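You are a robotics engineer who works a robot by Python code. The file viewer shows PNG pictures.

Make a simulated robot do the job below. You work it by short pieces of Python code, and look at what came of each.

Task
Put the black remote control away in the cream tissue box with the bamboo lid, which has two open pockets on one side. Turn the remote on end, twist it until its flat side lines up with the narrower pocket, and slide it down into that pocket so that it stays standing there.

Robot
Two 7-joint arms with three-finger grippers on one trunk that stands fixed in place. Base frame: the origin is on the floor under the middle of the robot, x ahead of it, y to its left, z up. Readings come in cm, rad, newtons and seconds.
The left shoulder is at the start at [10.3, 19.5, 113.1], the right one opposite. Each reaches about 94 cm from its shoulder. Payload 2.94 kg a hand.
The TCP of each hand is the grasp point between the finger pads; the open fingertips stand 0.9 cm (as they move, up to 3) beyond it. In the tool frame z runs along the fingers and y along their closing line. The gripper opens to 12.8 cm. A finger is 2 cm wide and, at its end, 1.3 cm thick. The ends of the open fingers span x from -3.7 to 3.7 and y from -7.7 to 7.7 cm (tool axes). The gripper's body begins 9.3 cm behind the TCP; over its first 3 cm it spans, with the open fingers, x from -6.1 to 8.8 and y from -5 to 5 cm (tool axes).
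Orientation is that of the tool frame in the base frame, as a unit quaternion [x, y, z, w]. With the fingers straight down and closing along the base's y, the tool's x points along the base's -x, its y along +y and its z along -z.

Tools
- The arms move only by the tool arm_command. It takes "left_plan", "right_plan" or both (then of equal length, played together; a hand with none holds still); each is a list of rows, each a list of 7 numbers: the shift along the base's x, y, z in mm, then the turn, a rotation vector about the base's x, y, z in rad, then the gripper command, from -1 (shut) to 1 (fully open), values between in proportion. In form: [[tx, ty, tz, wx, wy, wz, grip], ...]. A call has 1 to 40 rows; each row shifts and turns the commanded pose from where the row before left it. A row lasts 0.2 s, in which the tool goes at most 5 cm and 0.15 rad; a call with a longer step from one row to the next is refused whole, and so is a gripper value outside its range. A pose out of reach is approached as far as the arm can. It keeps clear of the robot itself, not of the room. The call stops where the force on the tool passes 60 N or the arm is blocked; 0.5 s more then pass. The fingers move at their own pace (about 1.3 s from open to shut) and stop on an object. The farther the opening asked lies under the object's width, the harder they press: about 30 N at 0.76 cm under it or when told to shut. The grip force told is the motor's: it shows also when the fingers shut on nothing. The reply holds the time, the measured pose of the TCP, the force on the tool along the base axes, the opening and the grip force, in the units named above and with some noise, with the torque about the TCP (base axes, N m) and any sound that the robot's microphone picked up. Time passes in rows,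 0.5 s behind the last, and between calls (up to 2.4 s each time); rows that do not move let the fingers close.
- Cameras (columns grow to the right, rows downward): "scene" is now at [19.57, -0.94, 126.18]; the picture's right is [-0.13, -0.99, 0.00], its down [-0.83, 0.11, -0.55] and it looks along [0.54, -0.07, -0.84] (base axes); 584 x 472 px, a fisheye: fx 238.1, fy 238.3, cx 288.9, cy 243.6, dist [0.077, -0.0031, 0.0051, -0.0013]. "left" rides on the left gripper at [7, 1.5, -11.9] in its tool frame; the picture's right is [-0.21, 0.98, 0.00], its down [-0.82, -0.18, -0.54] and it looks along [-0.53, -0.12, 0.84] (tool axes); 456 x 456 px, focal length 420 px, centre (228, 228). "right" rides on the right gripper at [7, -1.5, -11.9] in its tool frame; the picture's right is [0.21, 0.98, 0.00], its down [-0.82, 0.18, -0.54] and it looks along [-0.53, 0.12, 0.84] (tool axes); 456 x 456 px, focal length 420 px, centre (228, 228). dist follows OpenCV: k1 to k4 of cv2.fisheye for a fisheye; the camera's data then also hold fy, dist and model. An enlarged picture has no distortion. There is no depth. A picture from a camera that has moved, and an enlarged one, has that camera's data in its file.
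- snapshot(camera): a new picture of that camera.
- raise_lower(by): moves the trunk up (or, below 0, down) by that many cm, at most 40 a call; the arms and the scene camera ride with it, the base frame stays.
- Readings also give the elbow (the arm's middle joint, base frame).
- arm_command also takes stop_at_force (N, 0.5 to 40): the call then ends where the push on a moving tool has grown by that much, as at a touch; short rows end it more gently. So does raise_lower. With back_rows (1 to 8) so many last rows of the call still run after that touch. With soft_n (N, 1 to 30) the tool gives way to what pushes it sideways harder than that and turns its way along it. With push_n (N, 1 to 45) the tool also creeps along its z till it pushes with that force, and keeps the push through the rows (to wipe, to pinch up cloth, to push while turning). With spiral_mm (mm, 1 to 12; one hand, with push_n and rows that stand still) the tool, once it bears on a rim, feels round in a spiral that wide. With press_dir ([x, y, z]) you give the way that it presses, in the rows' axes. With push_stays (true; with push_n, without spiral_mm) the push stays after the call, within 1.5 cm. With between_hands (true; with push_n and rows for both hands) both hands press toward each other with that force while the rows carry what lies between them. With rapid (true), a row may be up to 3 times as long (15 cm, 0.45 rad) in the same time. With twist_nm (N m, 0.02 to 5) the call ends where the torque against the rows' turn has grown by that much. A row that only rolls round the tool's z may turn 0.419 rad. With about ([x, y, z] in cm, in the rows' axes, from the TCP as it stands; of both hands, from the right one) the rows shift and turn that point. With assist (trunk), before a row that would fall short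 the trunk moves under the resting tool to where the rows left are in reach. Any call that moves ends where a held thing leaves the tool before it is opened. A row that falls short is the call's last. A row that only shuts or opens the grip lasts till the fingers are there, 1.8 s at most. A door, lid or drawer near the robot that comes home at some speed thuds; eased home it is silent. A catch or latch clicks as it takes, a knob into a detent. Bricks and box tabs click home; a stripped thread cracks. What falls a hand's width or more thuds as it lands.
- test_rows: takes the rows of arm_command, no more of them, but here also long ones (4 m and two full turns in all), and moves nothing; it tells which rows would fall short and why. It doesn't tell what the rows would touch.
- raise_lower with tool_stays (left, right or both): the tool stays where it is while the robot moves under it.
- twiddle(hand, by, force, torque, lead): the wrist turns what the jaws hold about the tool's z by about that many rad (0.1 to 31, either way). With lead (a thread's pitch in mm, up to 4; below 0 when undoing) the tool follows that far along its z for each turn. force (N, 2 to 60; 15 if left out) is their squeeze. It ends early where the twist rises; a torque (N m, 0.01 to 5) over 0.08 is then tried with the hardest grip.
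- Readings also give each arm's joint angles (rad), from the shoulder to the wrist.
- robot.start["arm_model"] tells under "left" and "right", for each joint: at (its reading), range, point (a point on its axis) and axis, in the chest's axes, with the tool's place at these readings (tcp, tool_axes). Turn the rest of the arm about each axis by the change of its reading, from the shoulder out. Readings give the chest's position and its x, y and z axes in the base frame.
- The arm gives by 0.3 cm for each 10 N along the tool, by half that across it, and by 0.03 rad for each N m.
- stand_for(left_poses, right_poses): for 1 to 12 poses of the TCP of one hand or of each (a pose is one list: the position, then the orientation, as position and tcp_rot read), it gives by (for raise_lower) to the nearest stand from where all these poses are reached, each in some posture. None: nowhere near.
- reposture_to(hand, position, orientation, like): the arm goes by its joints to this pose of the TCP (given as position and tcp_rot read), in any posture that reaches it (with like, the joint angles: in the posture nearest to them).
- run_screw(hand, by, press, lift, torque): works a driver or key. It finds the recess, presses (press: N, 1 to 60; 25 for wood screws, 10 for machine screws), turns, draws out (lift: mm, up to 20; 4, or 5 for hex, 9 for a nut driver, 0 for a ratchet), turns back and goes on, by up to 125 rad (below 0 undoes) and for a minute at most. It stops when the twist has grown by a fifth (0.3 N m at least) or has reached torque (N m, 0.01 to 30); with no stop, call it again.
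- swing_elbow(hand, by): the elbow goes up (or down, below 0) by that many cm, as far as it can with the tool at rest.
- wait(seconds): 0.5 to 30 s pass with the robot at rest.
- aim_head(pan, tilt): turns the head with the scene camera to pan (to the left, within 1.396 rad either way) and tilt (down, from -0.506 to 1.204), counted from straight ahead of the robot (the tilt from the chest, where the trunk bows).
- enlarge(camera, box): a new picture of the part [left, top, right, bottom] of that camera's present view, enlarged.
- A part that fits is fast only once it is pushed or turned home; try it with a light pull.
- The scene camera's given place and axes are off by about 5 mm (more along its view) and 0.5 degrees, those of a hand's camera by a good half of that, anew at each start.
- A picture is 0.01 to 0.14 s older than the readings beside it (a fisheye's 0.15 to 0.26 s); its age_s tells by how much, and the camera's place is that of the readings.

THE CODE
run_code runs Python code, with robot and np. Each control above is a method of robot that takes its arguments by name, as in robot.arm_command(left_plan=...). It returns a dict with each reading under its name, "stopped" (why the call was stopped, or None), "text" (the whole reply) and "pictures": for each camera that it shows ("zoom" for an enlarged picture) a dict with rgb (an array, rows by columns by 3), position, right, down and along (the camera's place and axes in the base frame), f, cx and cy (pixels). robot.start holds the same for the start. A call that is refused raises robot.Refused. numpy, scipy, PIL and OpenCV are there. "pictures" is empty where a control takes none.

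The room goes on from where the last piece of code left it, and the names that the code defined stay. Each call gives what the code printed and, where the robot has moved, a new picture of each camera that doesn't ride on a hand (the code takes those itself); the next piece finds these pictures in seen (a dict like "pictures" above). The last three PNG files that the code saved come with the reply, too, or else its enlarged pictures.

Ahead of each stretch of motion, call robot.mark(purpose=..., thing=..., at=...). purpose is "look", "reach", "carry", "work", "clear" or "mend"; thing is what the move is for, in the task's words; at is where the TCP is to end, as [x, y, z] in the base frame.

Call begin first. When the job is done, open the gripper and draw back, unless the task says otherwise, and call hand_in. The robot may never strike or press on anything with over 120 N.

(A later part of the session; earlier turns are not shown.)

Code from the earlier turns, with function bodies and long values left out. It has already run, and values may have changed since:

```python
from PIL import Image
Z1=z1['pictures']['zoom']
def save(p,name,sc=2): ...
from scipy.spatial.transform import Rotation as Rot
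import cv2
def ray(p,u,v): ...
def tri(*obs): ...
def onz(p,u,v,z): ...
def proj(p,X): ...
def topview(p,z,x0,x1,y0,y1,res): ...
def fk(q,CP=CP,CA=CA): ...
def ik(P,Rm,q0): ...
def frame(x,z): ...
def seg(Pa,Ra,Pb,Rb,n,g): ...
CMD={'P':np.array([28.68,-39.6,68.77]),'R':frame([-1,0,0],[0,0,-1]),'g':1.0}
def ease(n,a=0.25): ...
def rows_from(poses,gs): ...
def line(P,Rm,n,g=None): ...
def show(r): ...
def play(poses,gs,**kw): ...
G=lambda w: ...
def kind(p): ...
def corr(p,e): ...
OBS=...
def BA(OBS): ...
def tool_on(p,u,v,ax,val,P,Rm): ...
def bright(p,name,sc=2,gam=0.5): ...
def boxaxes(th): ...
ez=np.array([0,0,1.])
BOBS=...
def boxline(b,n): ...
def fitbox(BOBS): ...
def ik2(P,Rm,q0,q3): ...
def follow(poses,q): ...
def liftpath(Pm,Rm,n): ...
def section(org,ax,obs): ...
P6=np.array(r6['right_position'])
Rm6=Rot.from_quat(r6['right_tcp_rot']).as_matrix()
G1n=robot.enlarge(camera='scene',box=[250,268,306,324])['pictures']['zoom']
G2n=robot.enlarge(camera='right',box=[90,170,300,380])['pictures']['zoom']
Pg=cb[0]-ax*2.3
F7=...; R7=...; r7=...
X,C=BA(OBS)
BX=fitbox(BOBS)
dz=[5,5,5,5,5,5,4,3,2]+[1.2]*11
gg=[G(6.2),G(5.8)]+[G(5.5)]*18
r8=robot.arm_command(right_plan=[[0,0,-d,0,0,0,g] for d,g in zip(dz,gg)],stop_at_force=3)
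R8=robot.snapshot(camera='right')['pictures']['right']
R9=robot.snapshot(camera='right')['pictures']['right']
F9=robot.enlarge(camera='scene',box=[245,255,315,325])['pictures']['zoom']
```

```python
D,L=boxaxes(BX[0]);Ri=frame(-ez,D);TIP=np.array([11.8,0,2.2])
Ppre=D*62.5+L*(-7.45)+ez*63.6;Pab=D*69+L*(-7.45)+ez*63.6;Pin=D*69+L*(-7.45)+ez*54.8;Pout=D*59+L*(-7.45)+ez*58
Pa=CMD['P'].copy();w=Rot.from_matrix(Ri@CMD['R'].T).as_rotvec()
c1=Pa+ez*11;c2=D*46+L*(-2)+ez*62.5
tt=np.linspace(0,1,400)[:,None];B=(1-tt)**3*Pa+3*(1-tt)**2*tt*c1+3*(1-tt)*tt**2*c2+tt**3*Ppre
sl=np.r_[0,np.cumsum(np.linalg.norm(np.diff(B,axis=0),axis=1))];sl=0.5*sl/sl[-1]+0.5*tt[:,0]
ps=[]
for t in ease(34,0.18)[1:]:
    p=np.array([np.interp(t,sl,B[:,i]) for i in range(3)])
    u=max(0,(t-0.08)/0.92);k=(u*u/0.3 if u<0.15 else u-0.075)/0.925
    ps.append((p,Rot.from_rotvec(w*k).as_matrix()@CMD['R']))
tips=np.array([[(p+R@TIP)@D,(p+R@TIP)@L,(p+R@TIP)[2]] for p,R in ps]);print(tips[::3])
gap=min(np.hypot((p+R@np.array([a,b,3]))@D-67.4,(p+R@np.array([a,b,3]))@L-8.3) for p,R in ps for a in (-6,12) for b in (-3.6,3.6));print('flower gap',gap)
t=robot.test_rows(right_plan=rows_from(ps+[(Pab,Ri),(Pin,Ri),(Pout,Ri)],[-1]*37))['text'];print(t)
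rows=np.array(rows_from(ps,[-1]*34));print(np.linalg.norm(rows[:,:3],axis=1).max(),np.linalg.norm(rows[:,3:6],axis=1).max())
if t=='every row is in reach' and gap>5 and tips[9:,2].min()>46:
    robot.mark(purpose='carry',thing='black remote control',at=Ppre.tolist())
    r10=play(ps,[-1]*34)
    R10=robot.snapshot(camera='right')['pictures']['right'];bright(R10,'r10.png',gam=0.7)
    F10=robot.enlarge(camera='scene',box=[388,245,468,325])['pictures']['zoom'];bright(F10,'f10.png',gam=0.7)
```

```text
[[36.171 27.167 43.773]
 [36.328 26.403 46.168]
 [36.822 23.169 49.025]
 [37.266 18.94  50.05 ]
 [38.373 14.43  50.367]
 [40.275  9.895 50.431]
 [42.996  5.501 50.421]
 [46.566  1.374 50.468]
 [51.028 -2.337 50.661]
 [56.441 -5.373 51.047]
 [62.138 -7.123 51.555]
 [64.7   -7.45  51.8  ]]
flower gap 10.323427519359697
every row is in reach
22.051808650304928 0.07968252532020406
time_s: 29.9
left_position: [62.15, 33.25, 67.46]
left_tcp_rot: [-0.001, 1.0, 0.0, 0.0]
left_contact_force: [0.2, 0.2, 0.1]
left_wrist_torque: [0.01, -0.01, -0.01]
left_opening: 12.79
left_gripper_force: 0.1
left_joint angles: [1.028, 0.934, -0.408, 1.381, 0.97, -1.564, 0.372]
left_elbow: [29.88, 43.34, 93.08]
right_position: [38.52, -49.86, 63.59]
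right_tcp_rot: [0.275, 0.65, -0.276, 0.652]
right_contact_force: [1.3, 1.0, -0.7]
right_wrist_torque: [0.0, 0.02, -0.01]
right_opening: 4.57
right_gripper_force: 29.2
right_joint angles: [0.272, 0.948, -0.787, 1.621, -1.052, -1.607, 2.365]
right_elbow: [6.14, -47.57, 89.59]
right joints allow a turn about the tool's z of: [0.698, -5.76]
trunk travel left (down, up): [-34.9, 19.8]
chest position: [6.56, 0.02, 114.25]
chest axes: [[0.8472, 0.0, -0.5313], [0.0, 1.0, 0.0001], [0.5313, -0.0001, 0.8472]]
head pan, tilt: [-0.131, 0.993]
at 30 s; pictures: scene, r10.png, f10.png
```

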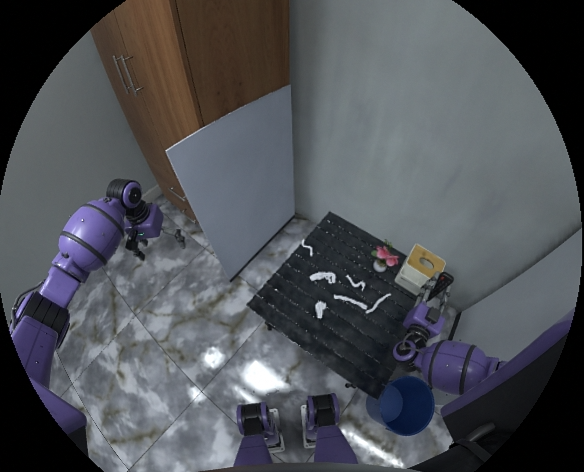

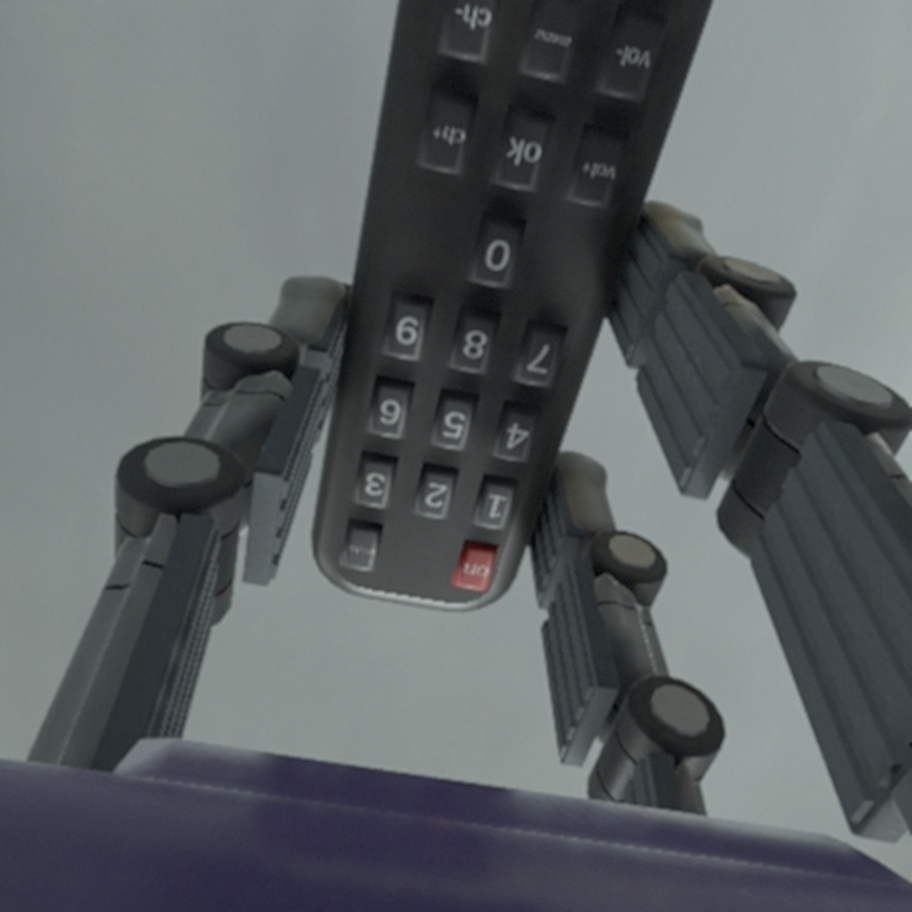

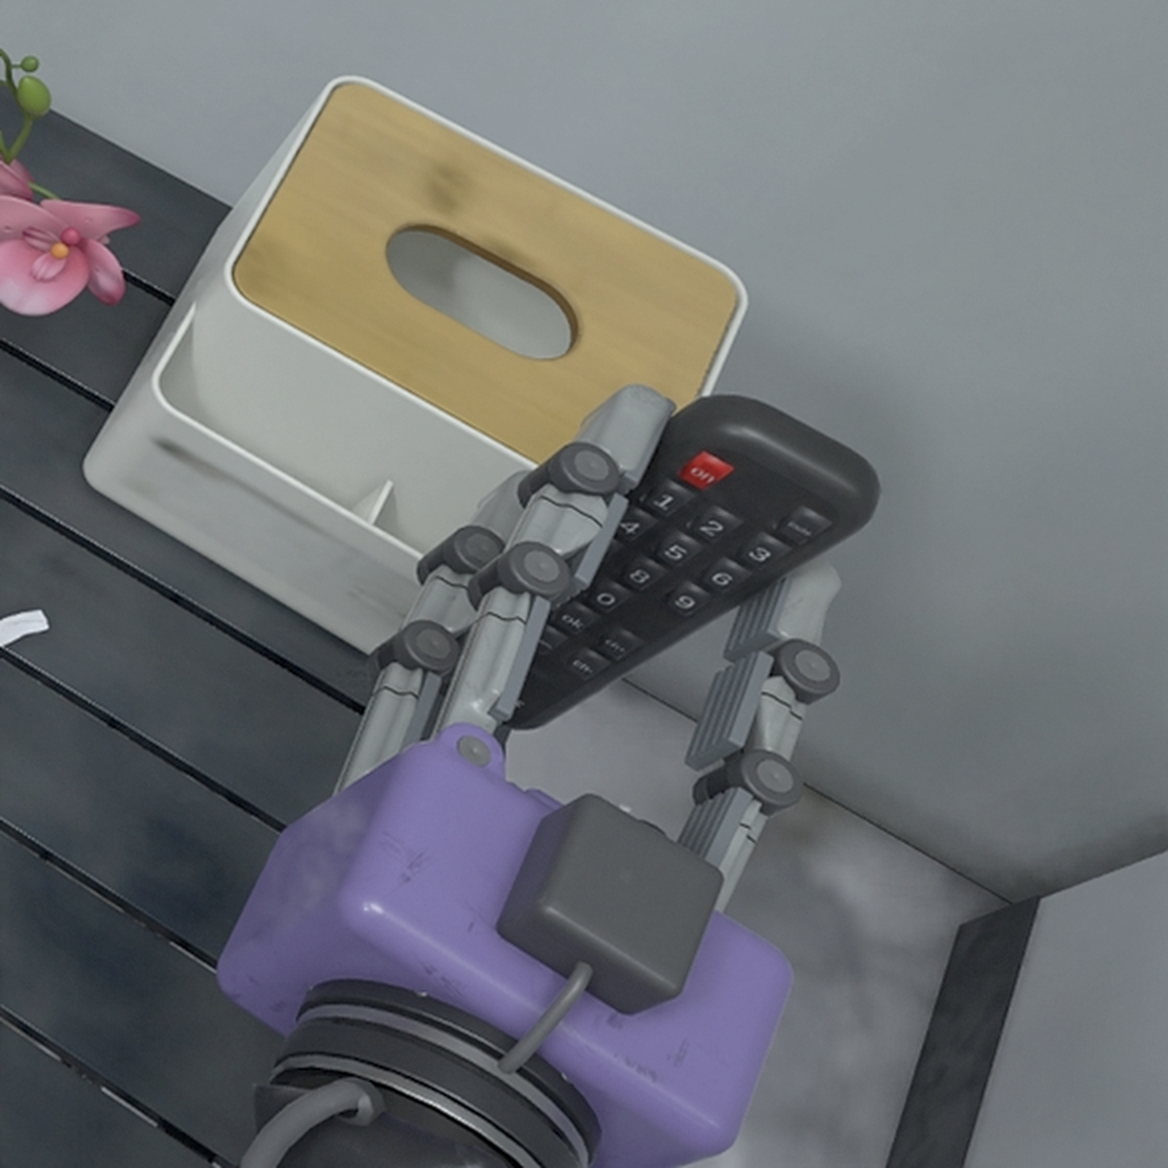

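```python
for n,uv in {'n_mute':(370,553),'n_2':(444,499),'n_3':(384,489),'n_6':(399,416),'n_5':(463,429),'n_8':(484,349),'n_0':(506,261),'n_ok':(533,157),'n_9':(415,336),'n_on':(485,574),'n_7':(548,363)}.items(): OBS[n].append((R8,*uv))
OBS.update({'h_on':[(R10,476,570),(F10,702,473)],'h_mute':[(R10,362,550),(F10,800,527)],'h_2':[(R10,436,495),(F10,711,527)],'h_3':[(R10,375,484),(F10,760,553)],'h_5':[(R10,454,425),(F10,675,552)],'h_6':[(R10,390,412),(F10,722,578)],'h_8':[(R10,475,345),(F10,640,576)],'h_9':[(R10,407,331),(F10,685,602)],'h_0':[(R10,497,256),(F10,606,599)],'h_ok':[(R10,524,152),(F10,572,620)],'h_chm':[(R10,473,17),(F10,582,665)]})
import io,contextlib
buf=io.StringIO()
with contextlib.redirect_stdout(buf): X,C=BA(OBS)
print('\n'.join(l for l in buf.getvalue().split('\n') if l.startswith(('cost','h_','div','d1','d2','n_2'))))
P10=np.array(r10['right_position']);Rm10=Rot.from_quat(r10['right_tcp_rot']).as_matrix()
BX=fitbox(BOBS);D2,L2=boxaxes(BX[0]);M=np.c_[D2,L2,ez]
for n in X:
    if n.startswith('h_'): print(n,'tool',(X[n]-P10)@Rm10,'box',X[n]@M)
print('tcp',P10@M,CMD['P']@M,'divb',X['divb']@M)
print('bottom front edge',[onz(C(p),u/2,v/2,43.0)@M for p,u,v,n in BOBS if n=='bf'])
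print('rim now',onz(C(F10),370/2,526/2,BX[7])@M,onz(C(F10),389/2,482/2,BX[9])@M)
F10b=robot.enlarge(camera='scene',box=[405,268,455,318])['pictures']['zoom']
im=cv2.resize((255*(F10b['rgb']/255.)**0.7).astype('uint8'),None,fx=2,fy=2,interpolation=cv2.INTER_CUBIC)
def draw(im,p,pts,col):
    q=np.array([proj(C(p),x)*2 for x in pts]);cv2.polylines(im,[q.round().astype('int32')],True,col,1,cv2.LINE_AA)
for z in (1.45,3.0): draw(im,F10b,[P10+Rm10@np.array([a,b,z]) for a,b in [(-5.8,-2.3),(-5.8,2.3),(11.85,2.3),(11.85,-2.3)]],(0,255,0))
draw(im,F10b,[M@np.array([d,l,BX[7]]) for d,l in [(BX[1],BX[5]),(BX[1],BX[6]),(BX[2],BX[6]),(BX[2],BX[5])]],(255,0,0))
Image.fromarray(im).save('ov.png')
```

```text
cost 30.124864973226163 134 scene [ 0.085 -0.053  0.638  0.01  -0.001 -0.003] hand [-0.133  0.146 -0.349  0.003  0.    -0.007]
divb [ 47.961 -55.072  48.225] [0.11  0.105 0.167] [[-0.2, 0.3], [-0.2, 0.2]]
d1 [ 62.45  -30.177  42.981] [0.079 0.068 0.134] [[0.3, 0.3], [-0.1, 0.2], [-0.1, -0.2]]
d2 [ 60.228 -32.811  42.854] [0.067 0.103 0.124] [[-0.0, -0.0], [-0.0, 0.0]]
n_2 [56.09   1.394 44.673] [0.055 0.043 0.137] [[-0.1, -0.3], [-0.1, 0.2], [-0.1, 0.3], [0.2, -0.3]]
h_on [ 40.17  -49.756  67.562] [0.08  0.064 0.082] [[0.4, -0.0], [0.4, 0.2]]
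h_mute [ 38.452 -51.434  67.571] [0.076 0.067 0.082] [[0.1, -0.0], [0.1, 0.1]]
h_2 [ 39.289 -50.591  65.872] [0.079 0.068 0.076] [[0.2, -0.0], [0.2, 0.1]]
h_3 [ 38.44  -51.45   65.898] [0.077 0.07  0.076] [[0.1, -0.0], [0.1, 0.0]]
h_5 [ 39.273 -50.593  64.245] [0.081 0.07  0.069] [[-0.0, 0.0], [-0.0, -0.0]]
h_6 [ 38.424 -51.447  64.248] [0.078 0.073 0.07 ] [[-0.1, 0.0], [-0.1, -0.1]]
h_8 [ 39.27  -50.599  62.59 ] [0.083 0.073 0.063] [[-0.3, 0.0], [-0.4, -0.2]]
h_9 [ 38.408 -51.436  62.591] [0.08  0.077 0.063] [[-0.2, 0.0], [-0.2, -0.1]]
h_0 [ 39.249 -50.601  60.95 ] [0.085 0.077 0.056] [[-0.2, 0.0], [-0.2, -0.1]]
h_ok [ 39.274 -50.615  59.272] [0.089 0.081 0.051] [[-0.0, 0.0], [-0.0, -0.0]]
h_chm [ 38.423 -51.439  57.651] [0.089 0.094 0.05 ] [[0.0, -0.0], [0.1, 0.0]]
{'th': -0.794, 'dpf': 69.508, 'dlf': 72.846, 'dlb': 84.296, 'll': 3.862, 'lr': -10.343, 'ldv': -4.383, 'zp': 50.104, 'zl': 52.925, 'zdv': 48.303, 'zb': 55.605, 'dbf': 61.446} [-0.018 -0.01   0.03   0.015 -0.042  0.025  0.006 -0.066 -0.029  0.042  0.056 -0.008  0.008  0.041  0.018  0.016 -0.017 -0.047 -0.024 -0.039 -0.039  0.022
  0.001  0.037  0.034  0.023 -0.023 -0.008  0.008 -0.008  0.011 -0.012  0.009]
h_on tool [-3.969  1.256  1.087] box [63.646 -6.205 67.562]
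h_mute tool [-3.977 -1.145  1.095] box [63.64  -8.606 67.571]
h_2 tool [-2.279  0.043  1.067] box [63.624 -7.418 65.872]
h_3 tool [-2.304 -1.164  1.093] box [63.642 -8.626 65.898]
h_5 tool [-0.652  0.03   1.052] box [63.614 -7.432 64.245]
h_6 tool [-0.655 -1.174  1.074] box [63.628 -8.636 64.248]
h_8 tool [1.003 0.024 1.05 ] box [63.617 -7.438 62.59 ]
h_9 tool [ 1.003 -1.178  1.05 ] box [63.609 -8.64  62.591]
h_0 tool [2.643 0.008 1.031] box [63.604 -7.454 60.95 ]
h_ok tool [4.321 0.017 1.053] box [63.631 -7.446 59.272]
h_chm tool [ 5.943 -1.168  1.048] box [63.623 -8.631 57.651]
tcp [62.564 -7.455 63.59 ] [62.503 -7.429 63.6  ] divb [72.898 -4.371 48.225]
bottom front edge [array([69.86 ,  2.041, 43.   ]), array([69.832, -9.04 , 43.   ]), array([69.816, -7.062, 43.   ]), array([69.779,  2.001, 43.   ])]
rim now [69.547 -4.001 50.104] [72.855 -4.349 48.303]
at 30 s; pictures: ov.png
```

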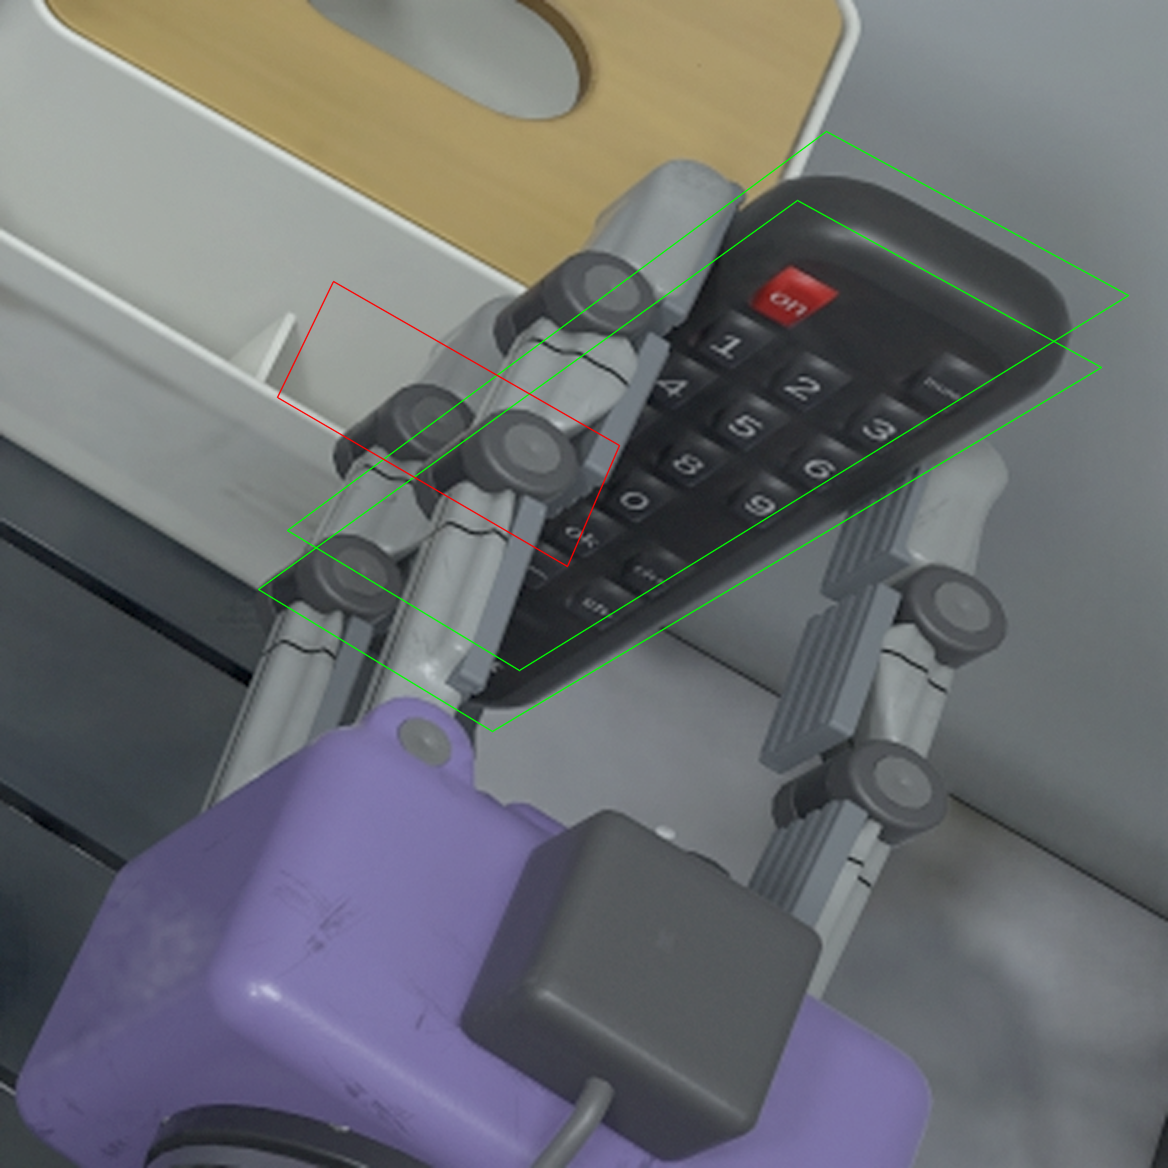

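```python
D,L=D2,L2;Ri=frame(-ez,D)
Pab=D*69.15+L*(-7.36)+ez*62.6;Pin=D*69.15+L*(-7.36)+ez*55.0
robot.mark(purpose='carry',thing='black remote control',at=Pin.tolist())
Pa=CMD['P'].copy()
ps=[(Pa+(Pab-Pa)*np.array([t,t,t**3]),Ri) for t in ease(8,0.4)[1:]]
r11=robot.arm_command(right_plan=rows_from(ps,[-1]*8));CMD.update(P=Pab,R=Ri);show(r11)
P11=np.array(r11['right_position']);Rm11=Rot.from_quat(r11['right_tcp_rot']).as_matrix();print(P11@M,(P11+Rm11@np.array([11.85,0,2.0]))@M)
F11=robot.enlarge(camera='scene',box=[400,255,460,315])['pictures']['zoom'];bright(F11,'f11.png',gam=0.7)
```

```text
stopped None
time_s 31.9
right_position [43.23, -54.63, 62.58]
right_tcp_rot [0.275, 0.65, -0.276, 0.653]
right_contact_force [-0.1, 0.3, -1.0]
right_wrist_torque [0.01, 0.03, 0.0]
right_opening 4.57
right_gripper_force 29.1
right_joint angles [0.361, 0.967, -0.766, 1.459, -0.995, -1.478, 2.431]
right_elbow [9.2, -48.04, 89.34]
chest position [6.54, 0.06, 114.25]
[69.267 -7.437 62.58 ] [71.32  -7.445 50.739]
at 32 s; pictures: scene, f11.png
```

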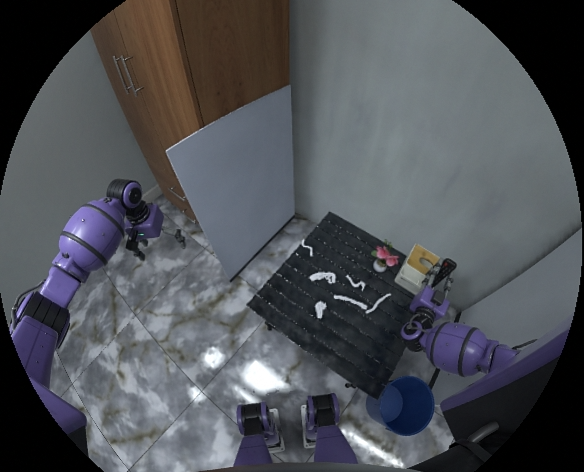

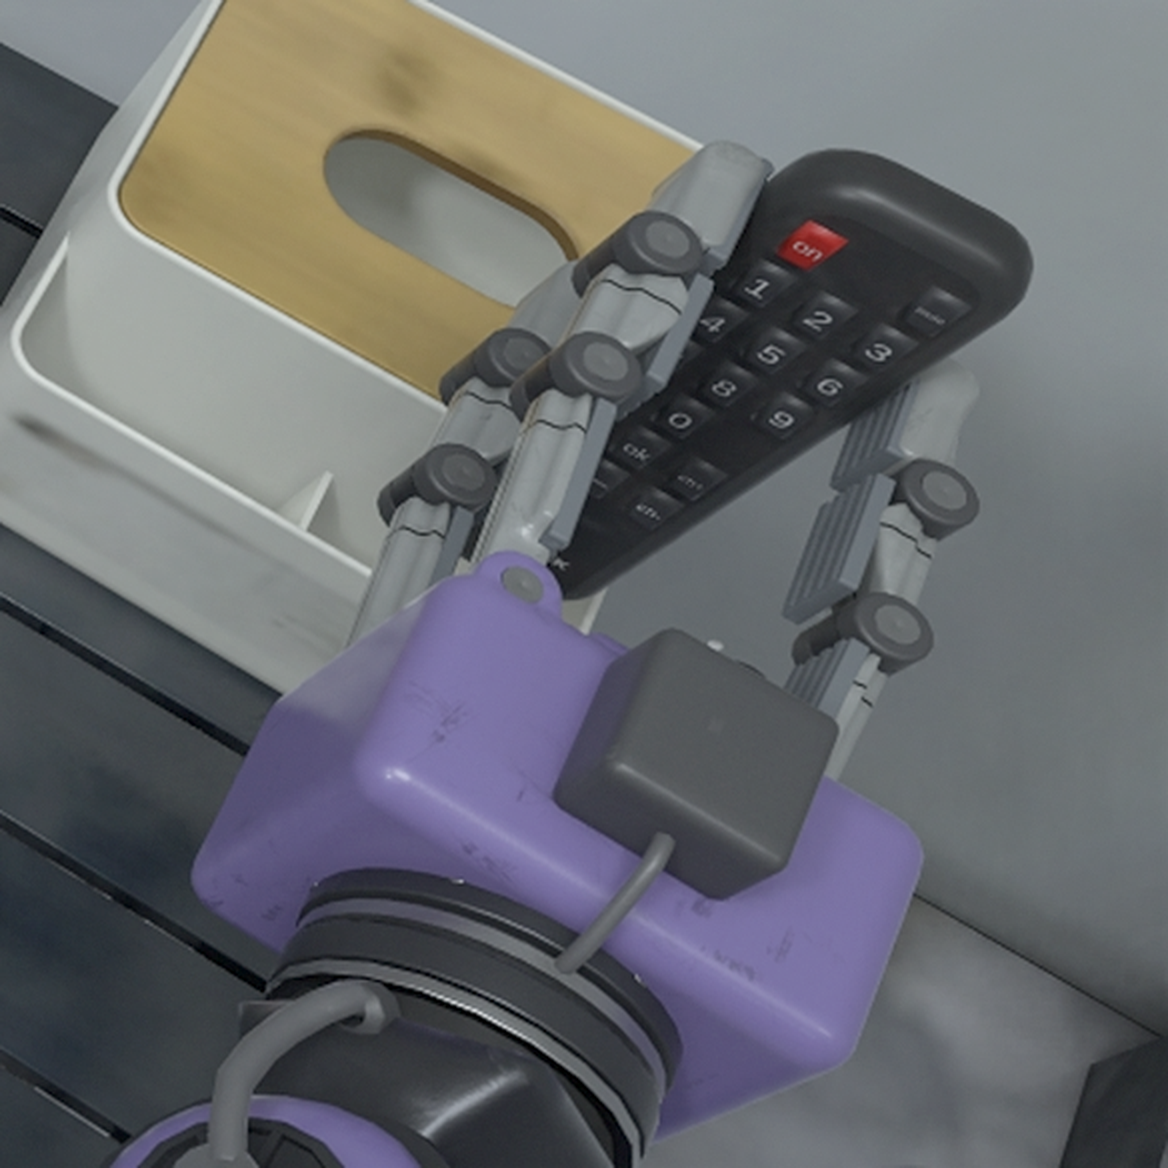

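```python
robot.mark(purpose='carry',thing='black remote control',at=Pin.tolist())
dz=[3]*6+[5]*9+[4,3,2]+[1.3]*8;print(sum(dz))
r12=robot.arm_command(right_plan=[[0,0,-d,0,0,0,-1] for d in dz],stop_at_force=3);show(r12)
P12=np.array(r12['right_position']);Rm12=Rot.from_quat(r12['right_tcp_rot']).as_matrix();print(P12@M,(P12+Rm12@np.array([11.85,0,2.0]))@M)
R12=robot.snapshot(camera='right')['pictures']['right'];bright(R12,'r12.png',gam=0.8)
F12=robot.enlarge(camera='scene',box=[388,245,458,315])['pictures']['zoom'];bright(F12,'f12.png',gam=0.7)
```

```text
82.39999999999999
stopped stopped in row 24 (right hand): the force on the tool changed by as much as was asked; the commanded pose now lies on the row's line, as far along as the tool got
time_s 37.2
right_position [43.13, -54.5, 55.01]
right_tcp_rot [0.274, 0.65, -0.276, 0.653]
right_contact_force [-0.4, 0.4, 1.0]
right_wrist_torque [0.01, 0.0, -0.02]
right_opening 4.57
right_gripper_force 28.8
right_joint angles [0.463, 0.778, -0.812, 1.084, -1.089, -1.396, 2.597]
right_elbow [10.97, -42.5, 84.16]
chest position [6.54, 0.07, 114.25]
[69.104 -7.417 55.01 ] [71.164 -7.438 43.17 ]
at 37 s; pictures: scene, r12.png, f12.png
```

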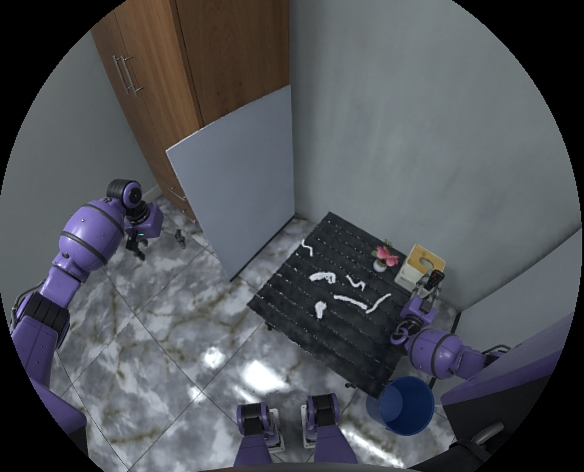

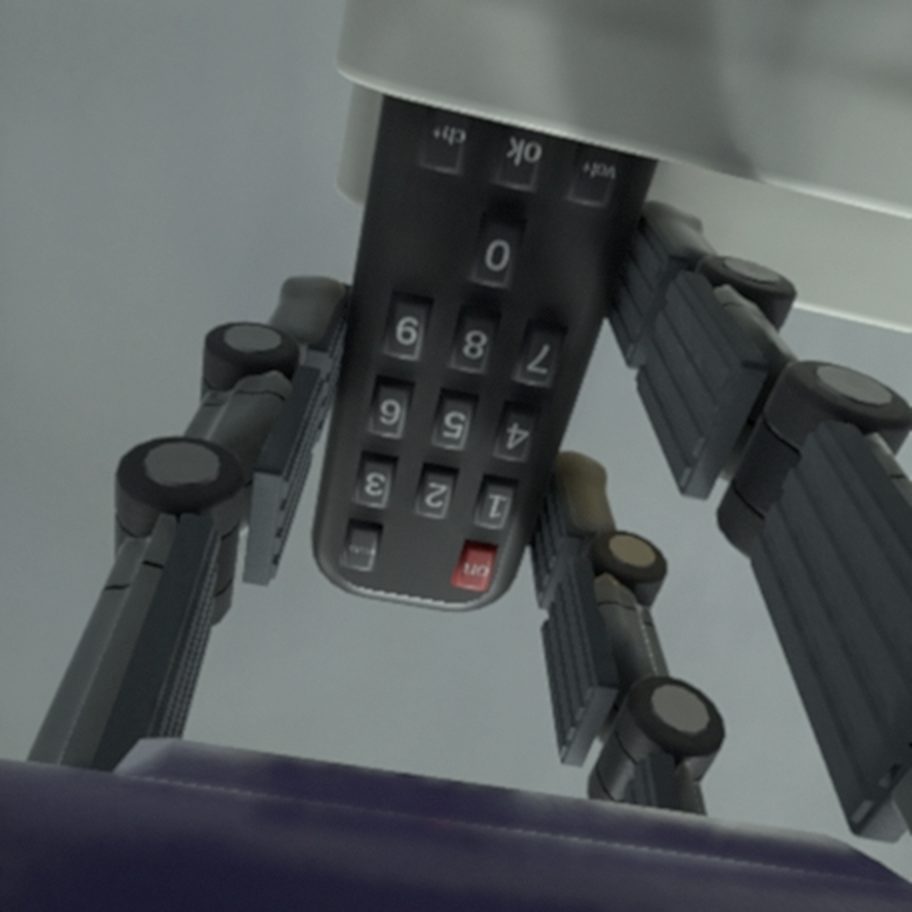

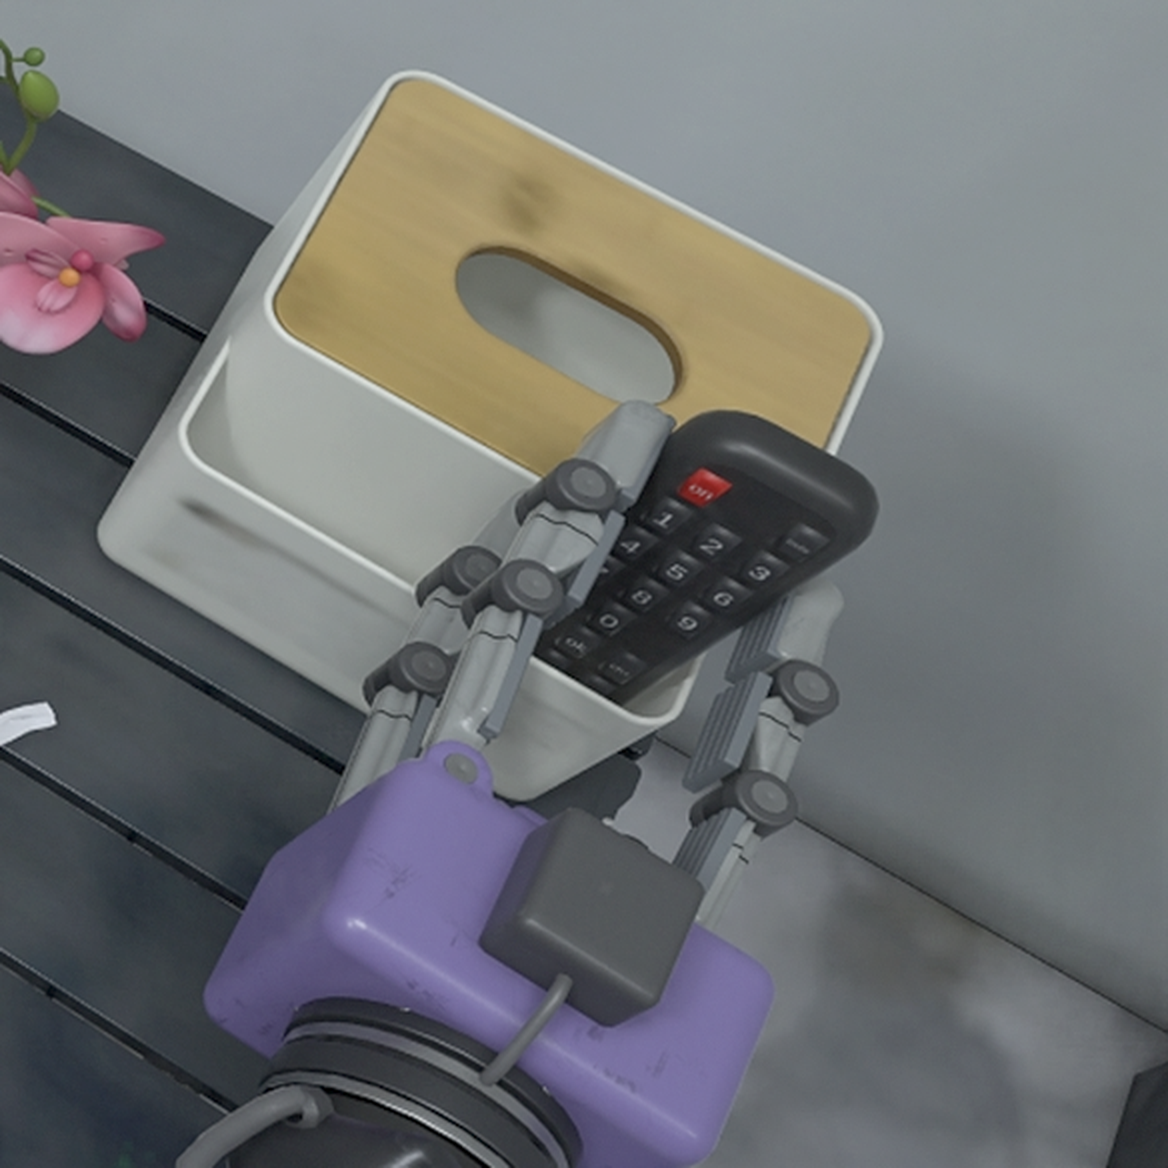

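```python
CMD['P']=np.array([Pab[0],Pab[1],55.01]);Pa=CMD['P'].copy()
Pout=Pa-D*13+ez*7
ps=[(Pa,Ri)]*5+[(Pa-D*13*t+ez*7*t**1.6,Ri) for t in ease(9,0.35)[1:]]
gs=[G(4.4),G(5.2),G(6.2),G(7.2),G(8)]+list(np.linspace(G(8.5),1,9))
t=robot.test_rows(right_plan=rows_from(ps,gs))['text'];print(t)
if t=='every row is in reach':
    robot.mark(purpose='clear',thing='black remote control',at=Pout.tolist())
    r13=play(ps,gs)
    Fa=robot.enlarge(camera='scene',box=[388,245,458,315])['pictures']['zoom']
    robot.wait(seconds=1.5)
    F13=robot.enlarge(camera='scene',box=[388,245,458,315])['pictures']['zoom'];bright(F13,'f13.png',gam=0.7)
    print('change',np.abs(cv2.GaussianBlur(Fa['rgb'],(5,5),0).astype(float)-cv2.GaussianBlur(F13['rgb'],(5,5),0)).mean())
    R13=robot.snapshot(camera='right')['pictures']['right'];bright(R13,'r13.png',gam=0.8)
    A13=robot.enlarge(camera='scene',box=[240,190,460,410])['pictures']['zoom']
    Image.fromarray(np.hstack([Z1['rgb'],A13['rgb']])).save('cmp.png')
```

```text
every row is in reach
time_s: 40.6
left_position: [62.15, 33.24, 67.45]
left_tcp_rot: [-0.001, 1.0, 0.0, 0.0]
left_contact_force: [-0.1, -0.1, -0.5]
left_wrist_torque: [0.02, 0.01, 0.02]
left_opening: 12.79
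left_gripper_force: 0.0
left_joint angles: [1.028, 0.932, -0.408, 1.379, 0.97, -1.562, 0.372]
left_elbow: [29.88, 43.34, 93.08]
right_position: [34.12, -45.27, 62.06]
right_tcp_rot: [0.277, 0.653, -0.275, 0.649]
right_contact_force: [0.0, -0.5, 0.1]
right_wrist_torque: [-0.01, 0.01, 0.02]
right_opening: 12.79
right_gripper_force: 0.1
right_joint angles: [0.222, 0.857, -0.822, 1.642, -1.143, -1.681, 2.339]
right_elbow: [3.25, -45.6, 87.54]
right joints allow a turn about the tool's z of: [0.698, -5.585]
trunk travel left (down, up): [-34.9, 19.8]
chest position: [6.55, 0.06, 114.24]
chest axes: [[0.8475, 0.0, -0.5307], [0.0, 1.0, 0.0], [0.5307, 0.0, 0.8475]]
head pan, tilt: [-0.131, 0.993]
change 1.1222418996684806
at 42 s; pictures: scene, f13.png, r13.png, cmp.png
```

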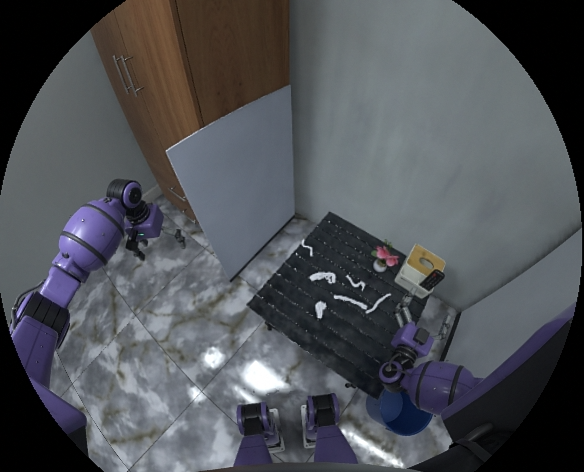

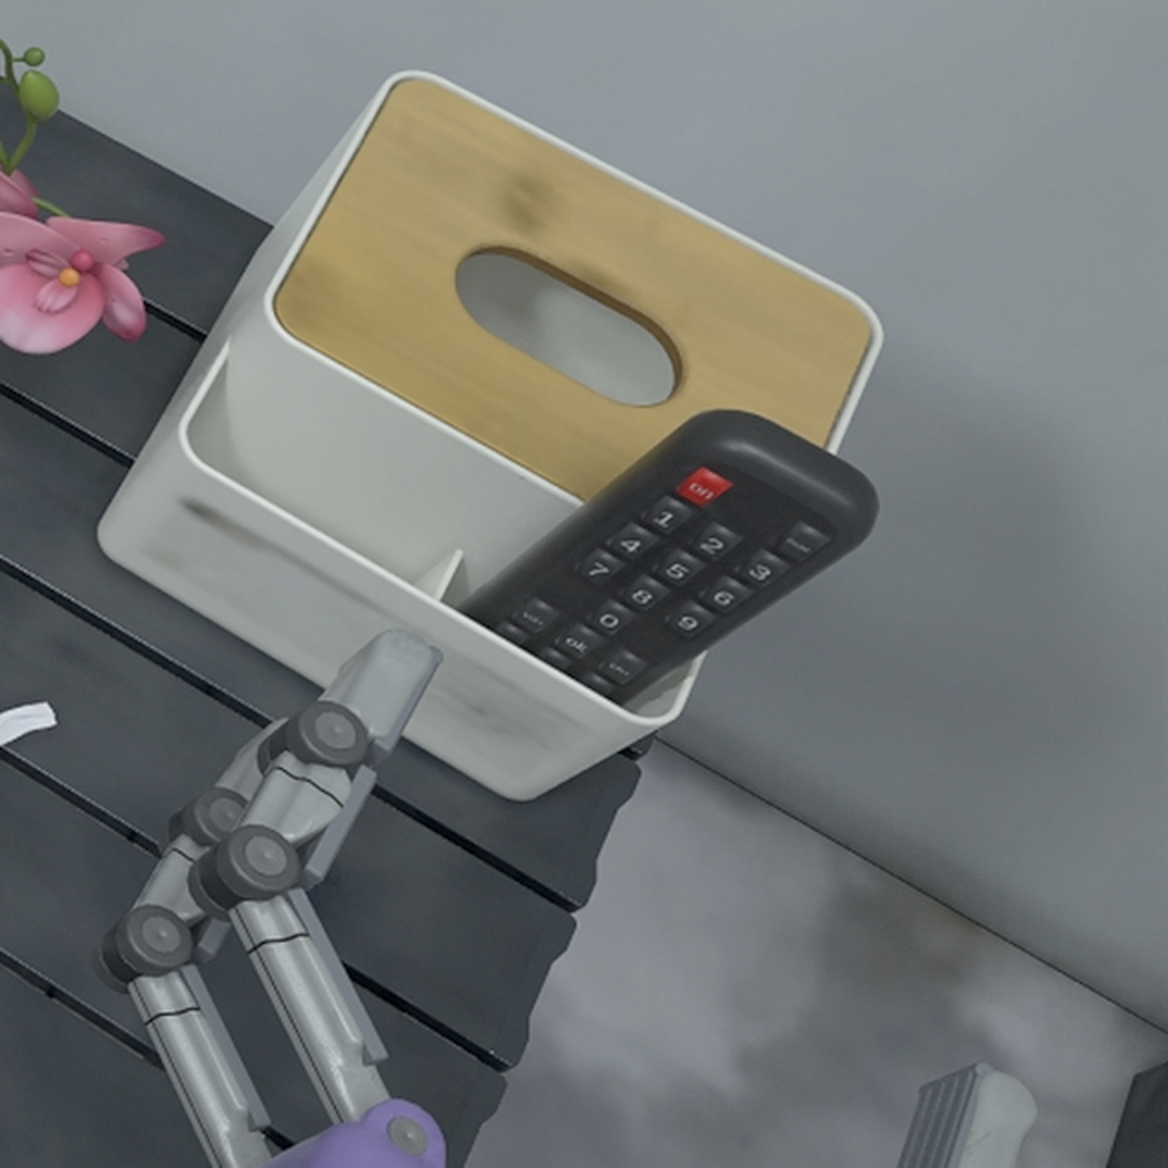

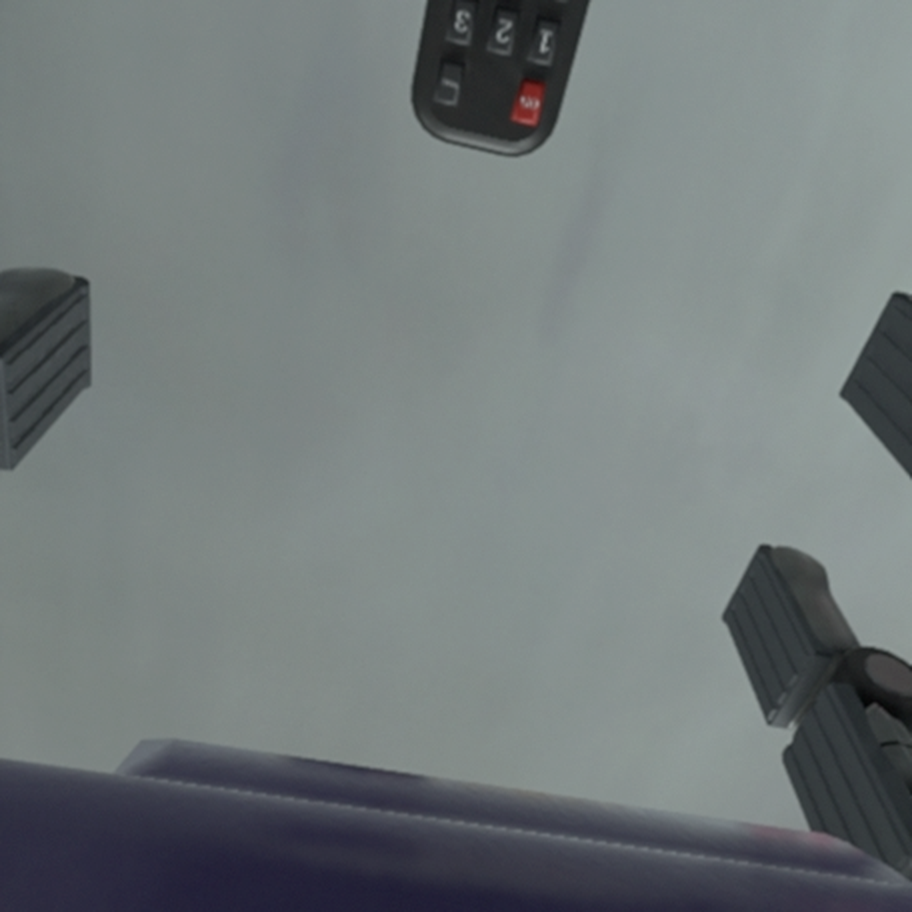

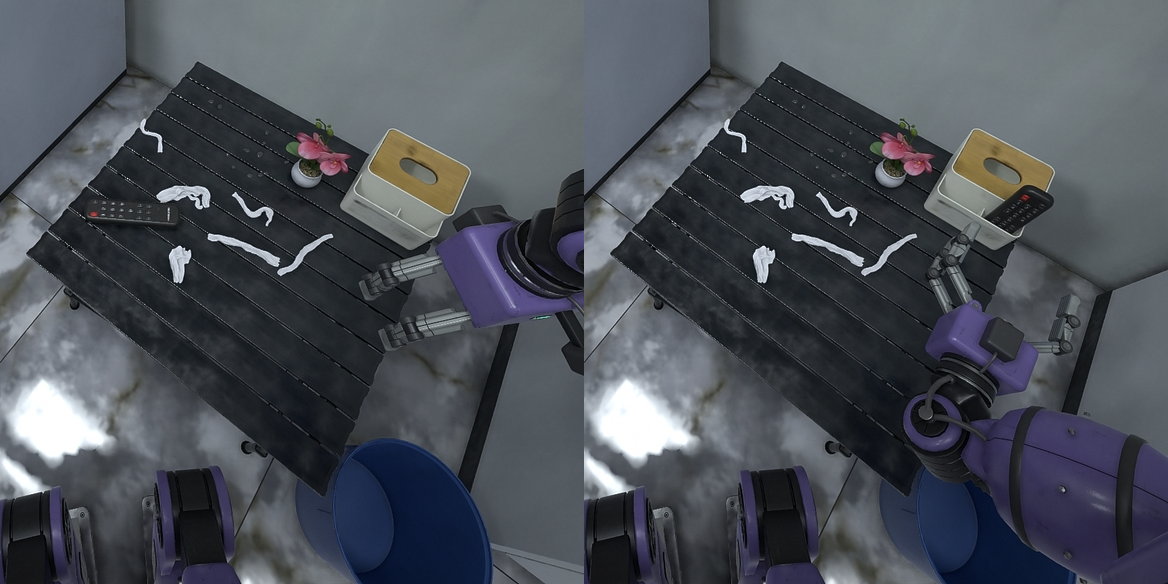

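Request:
hand_in()

```text
Handed in.
```

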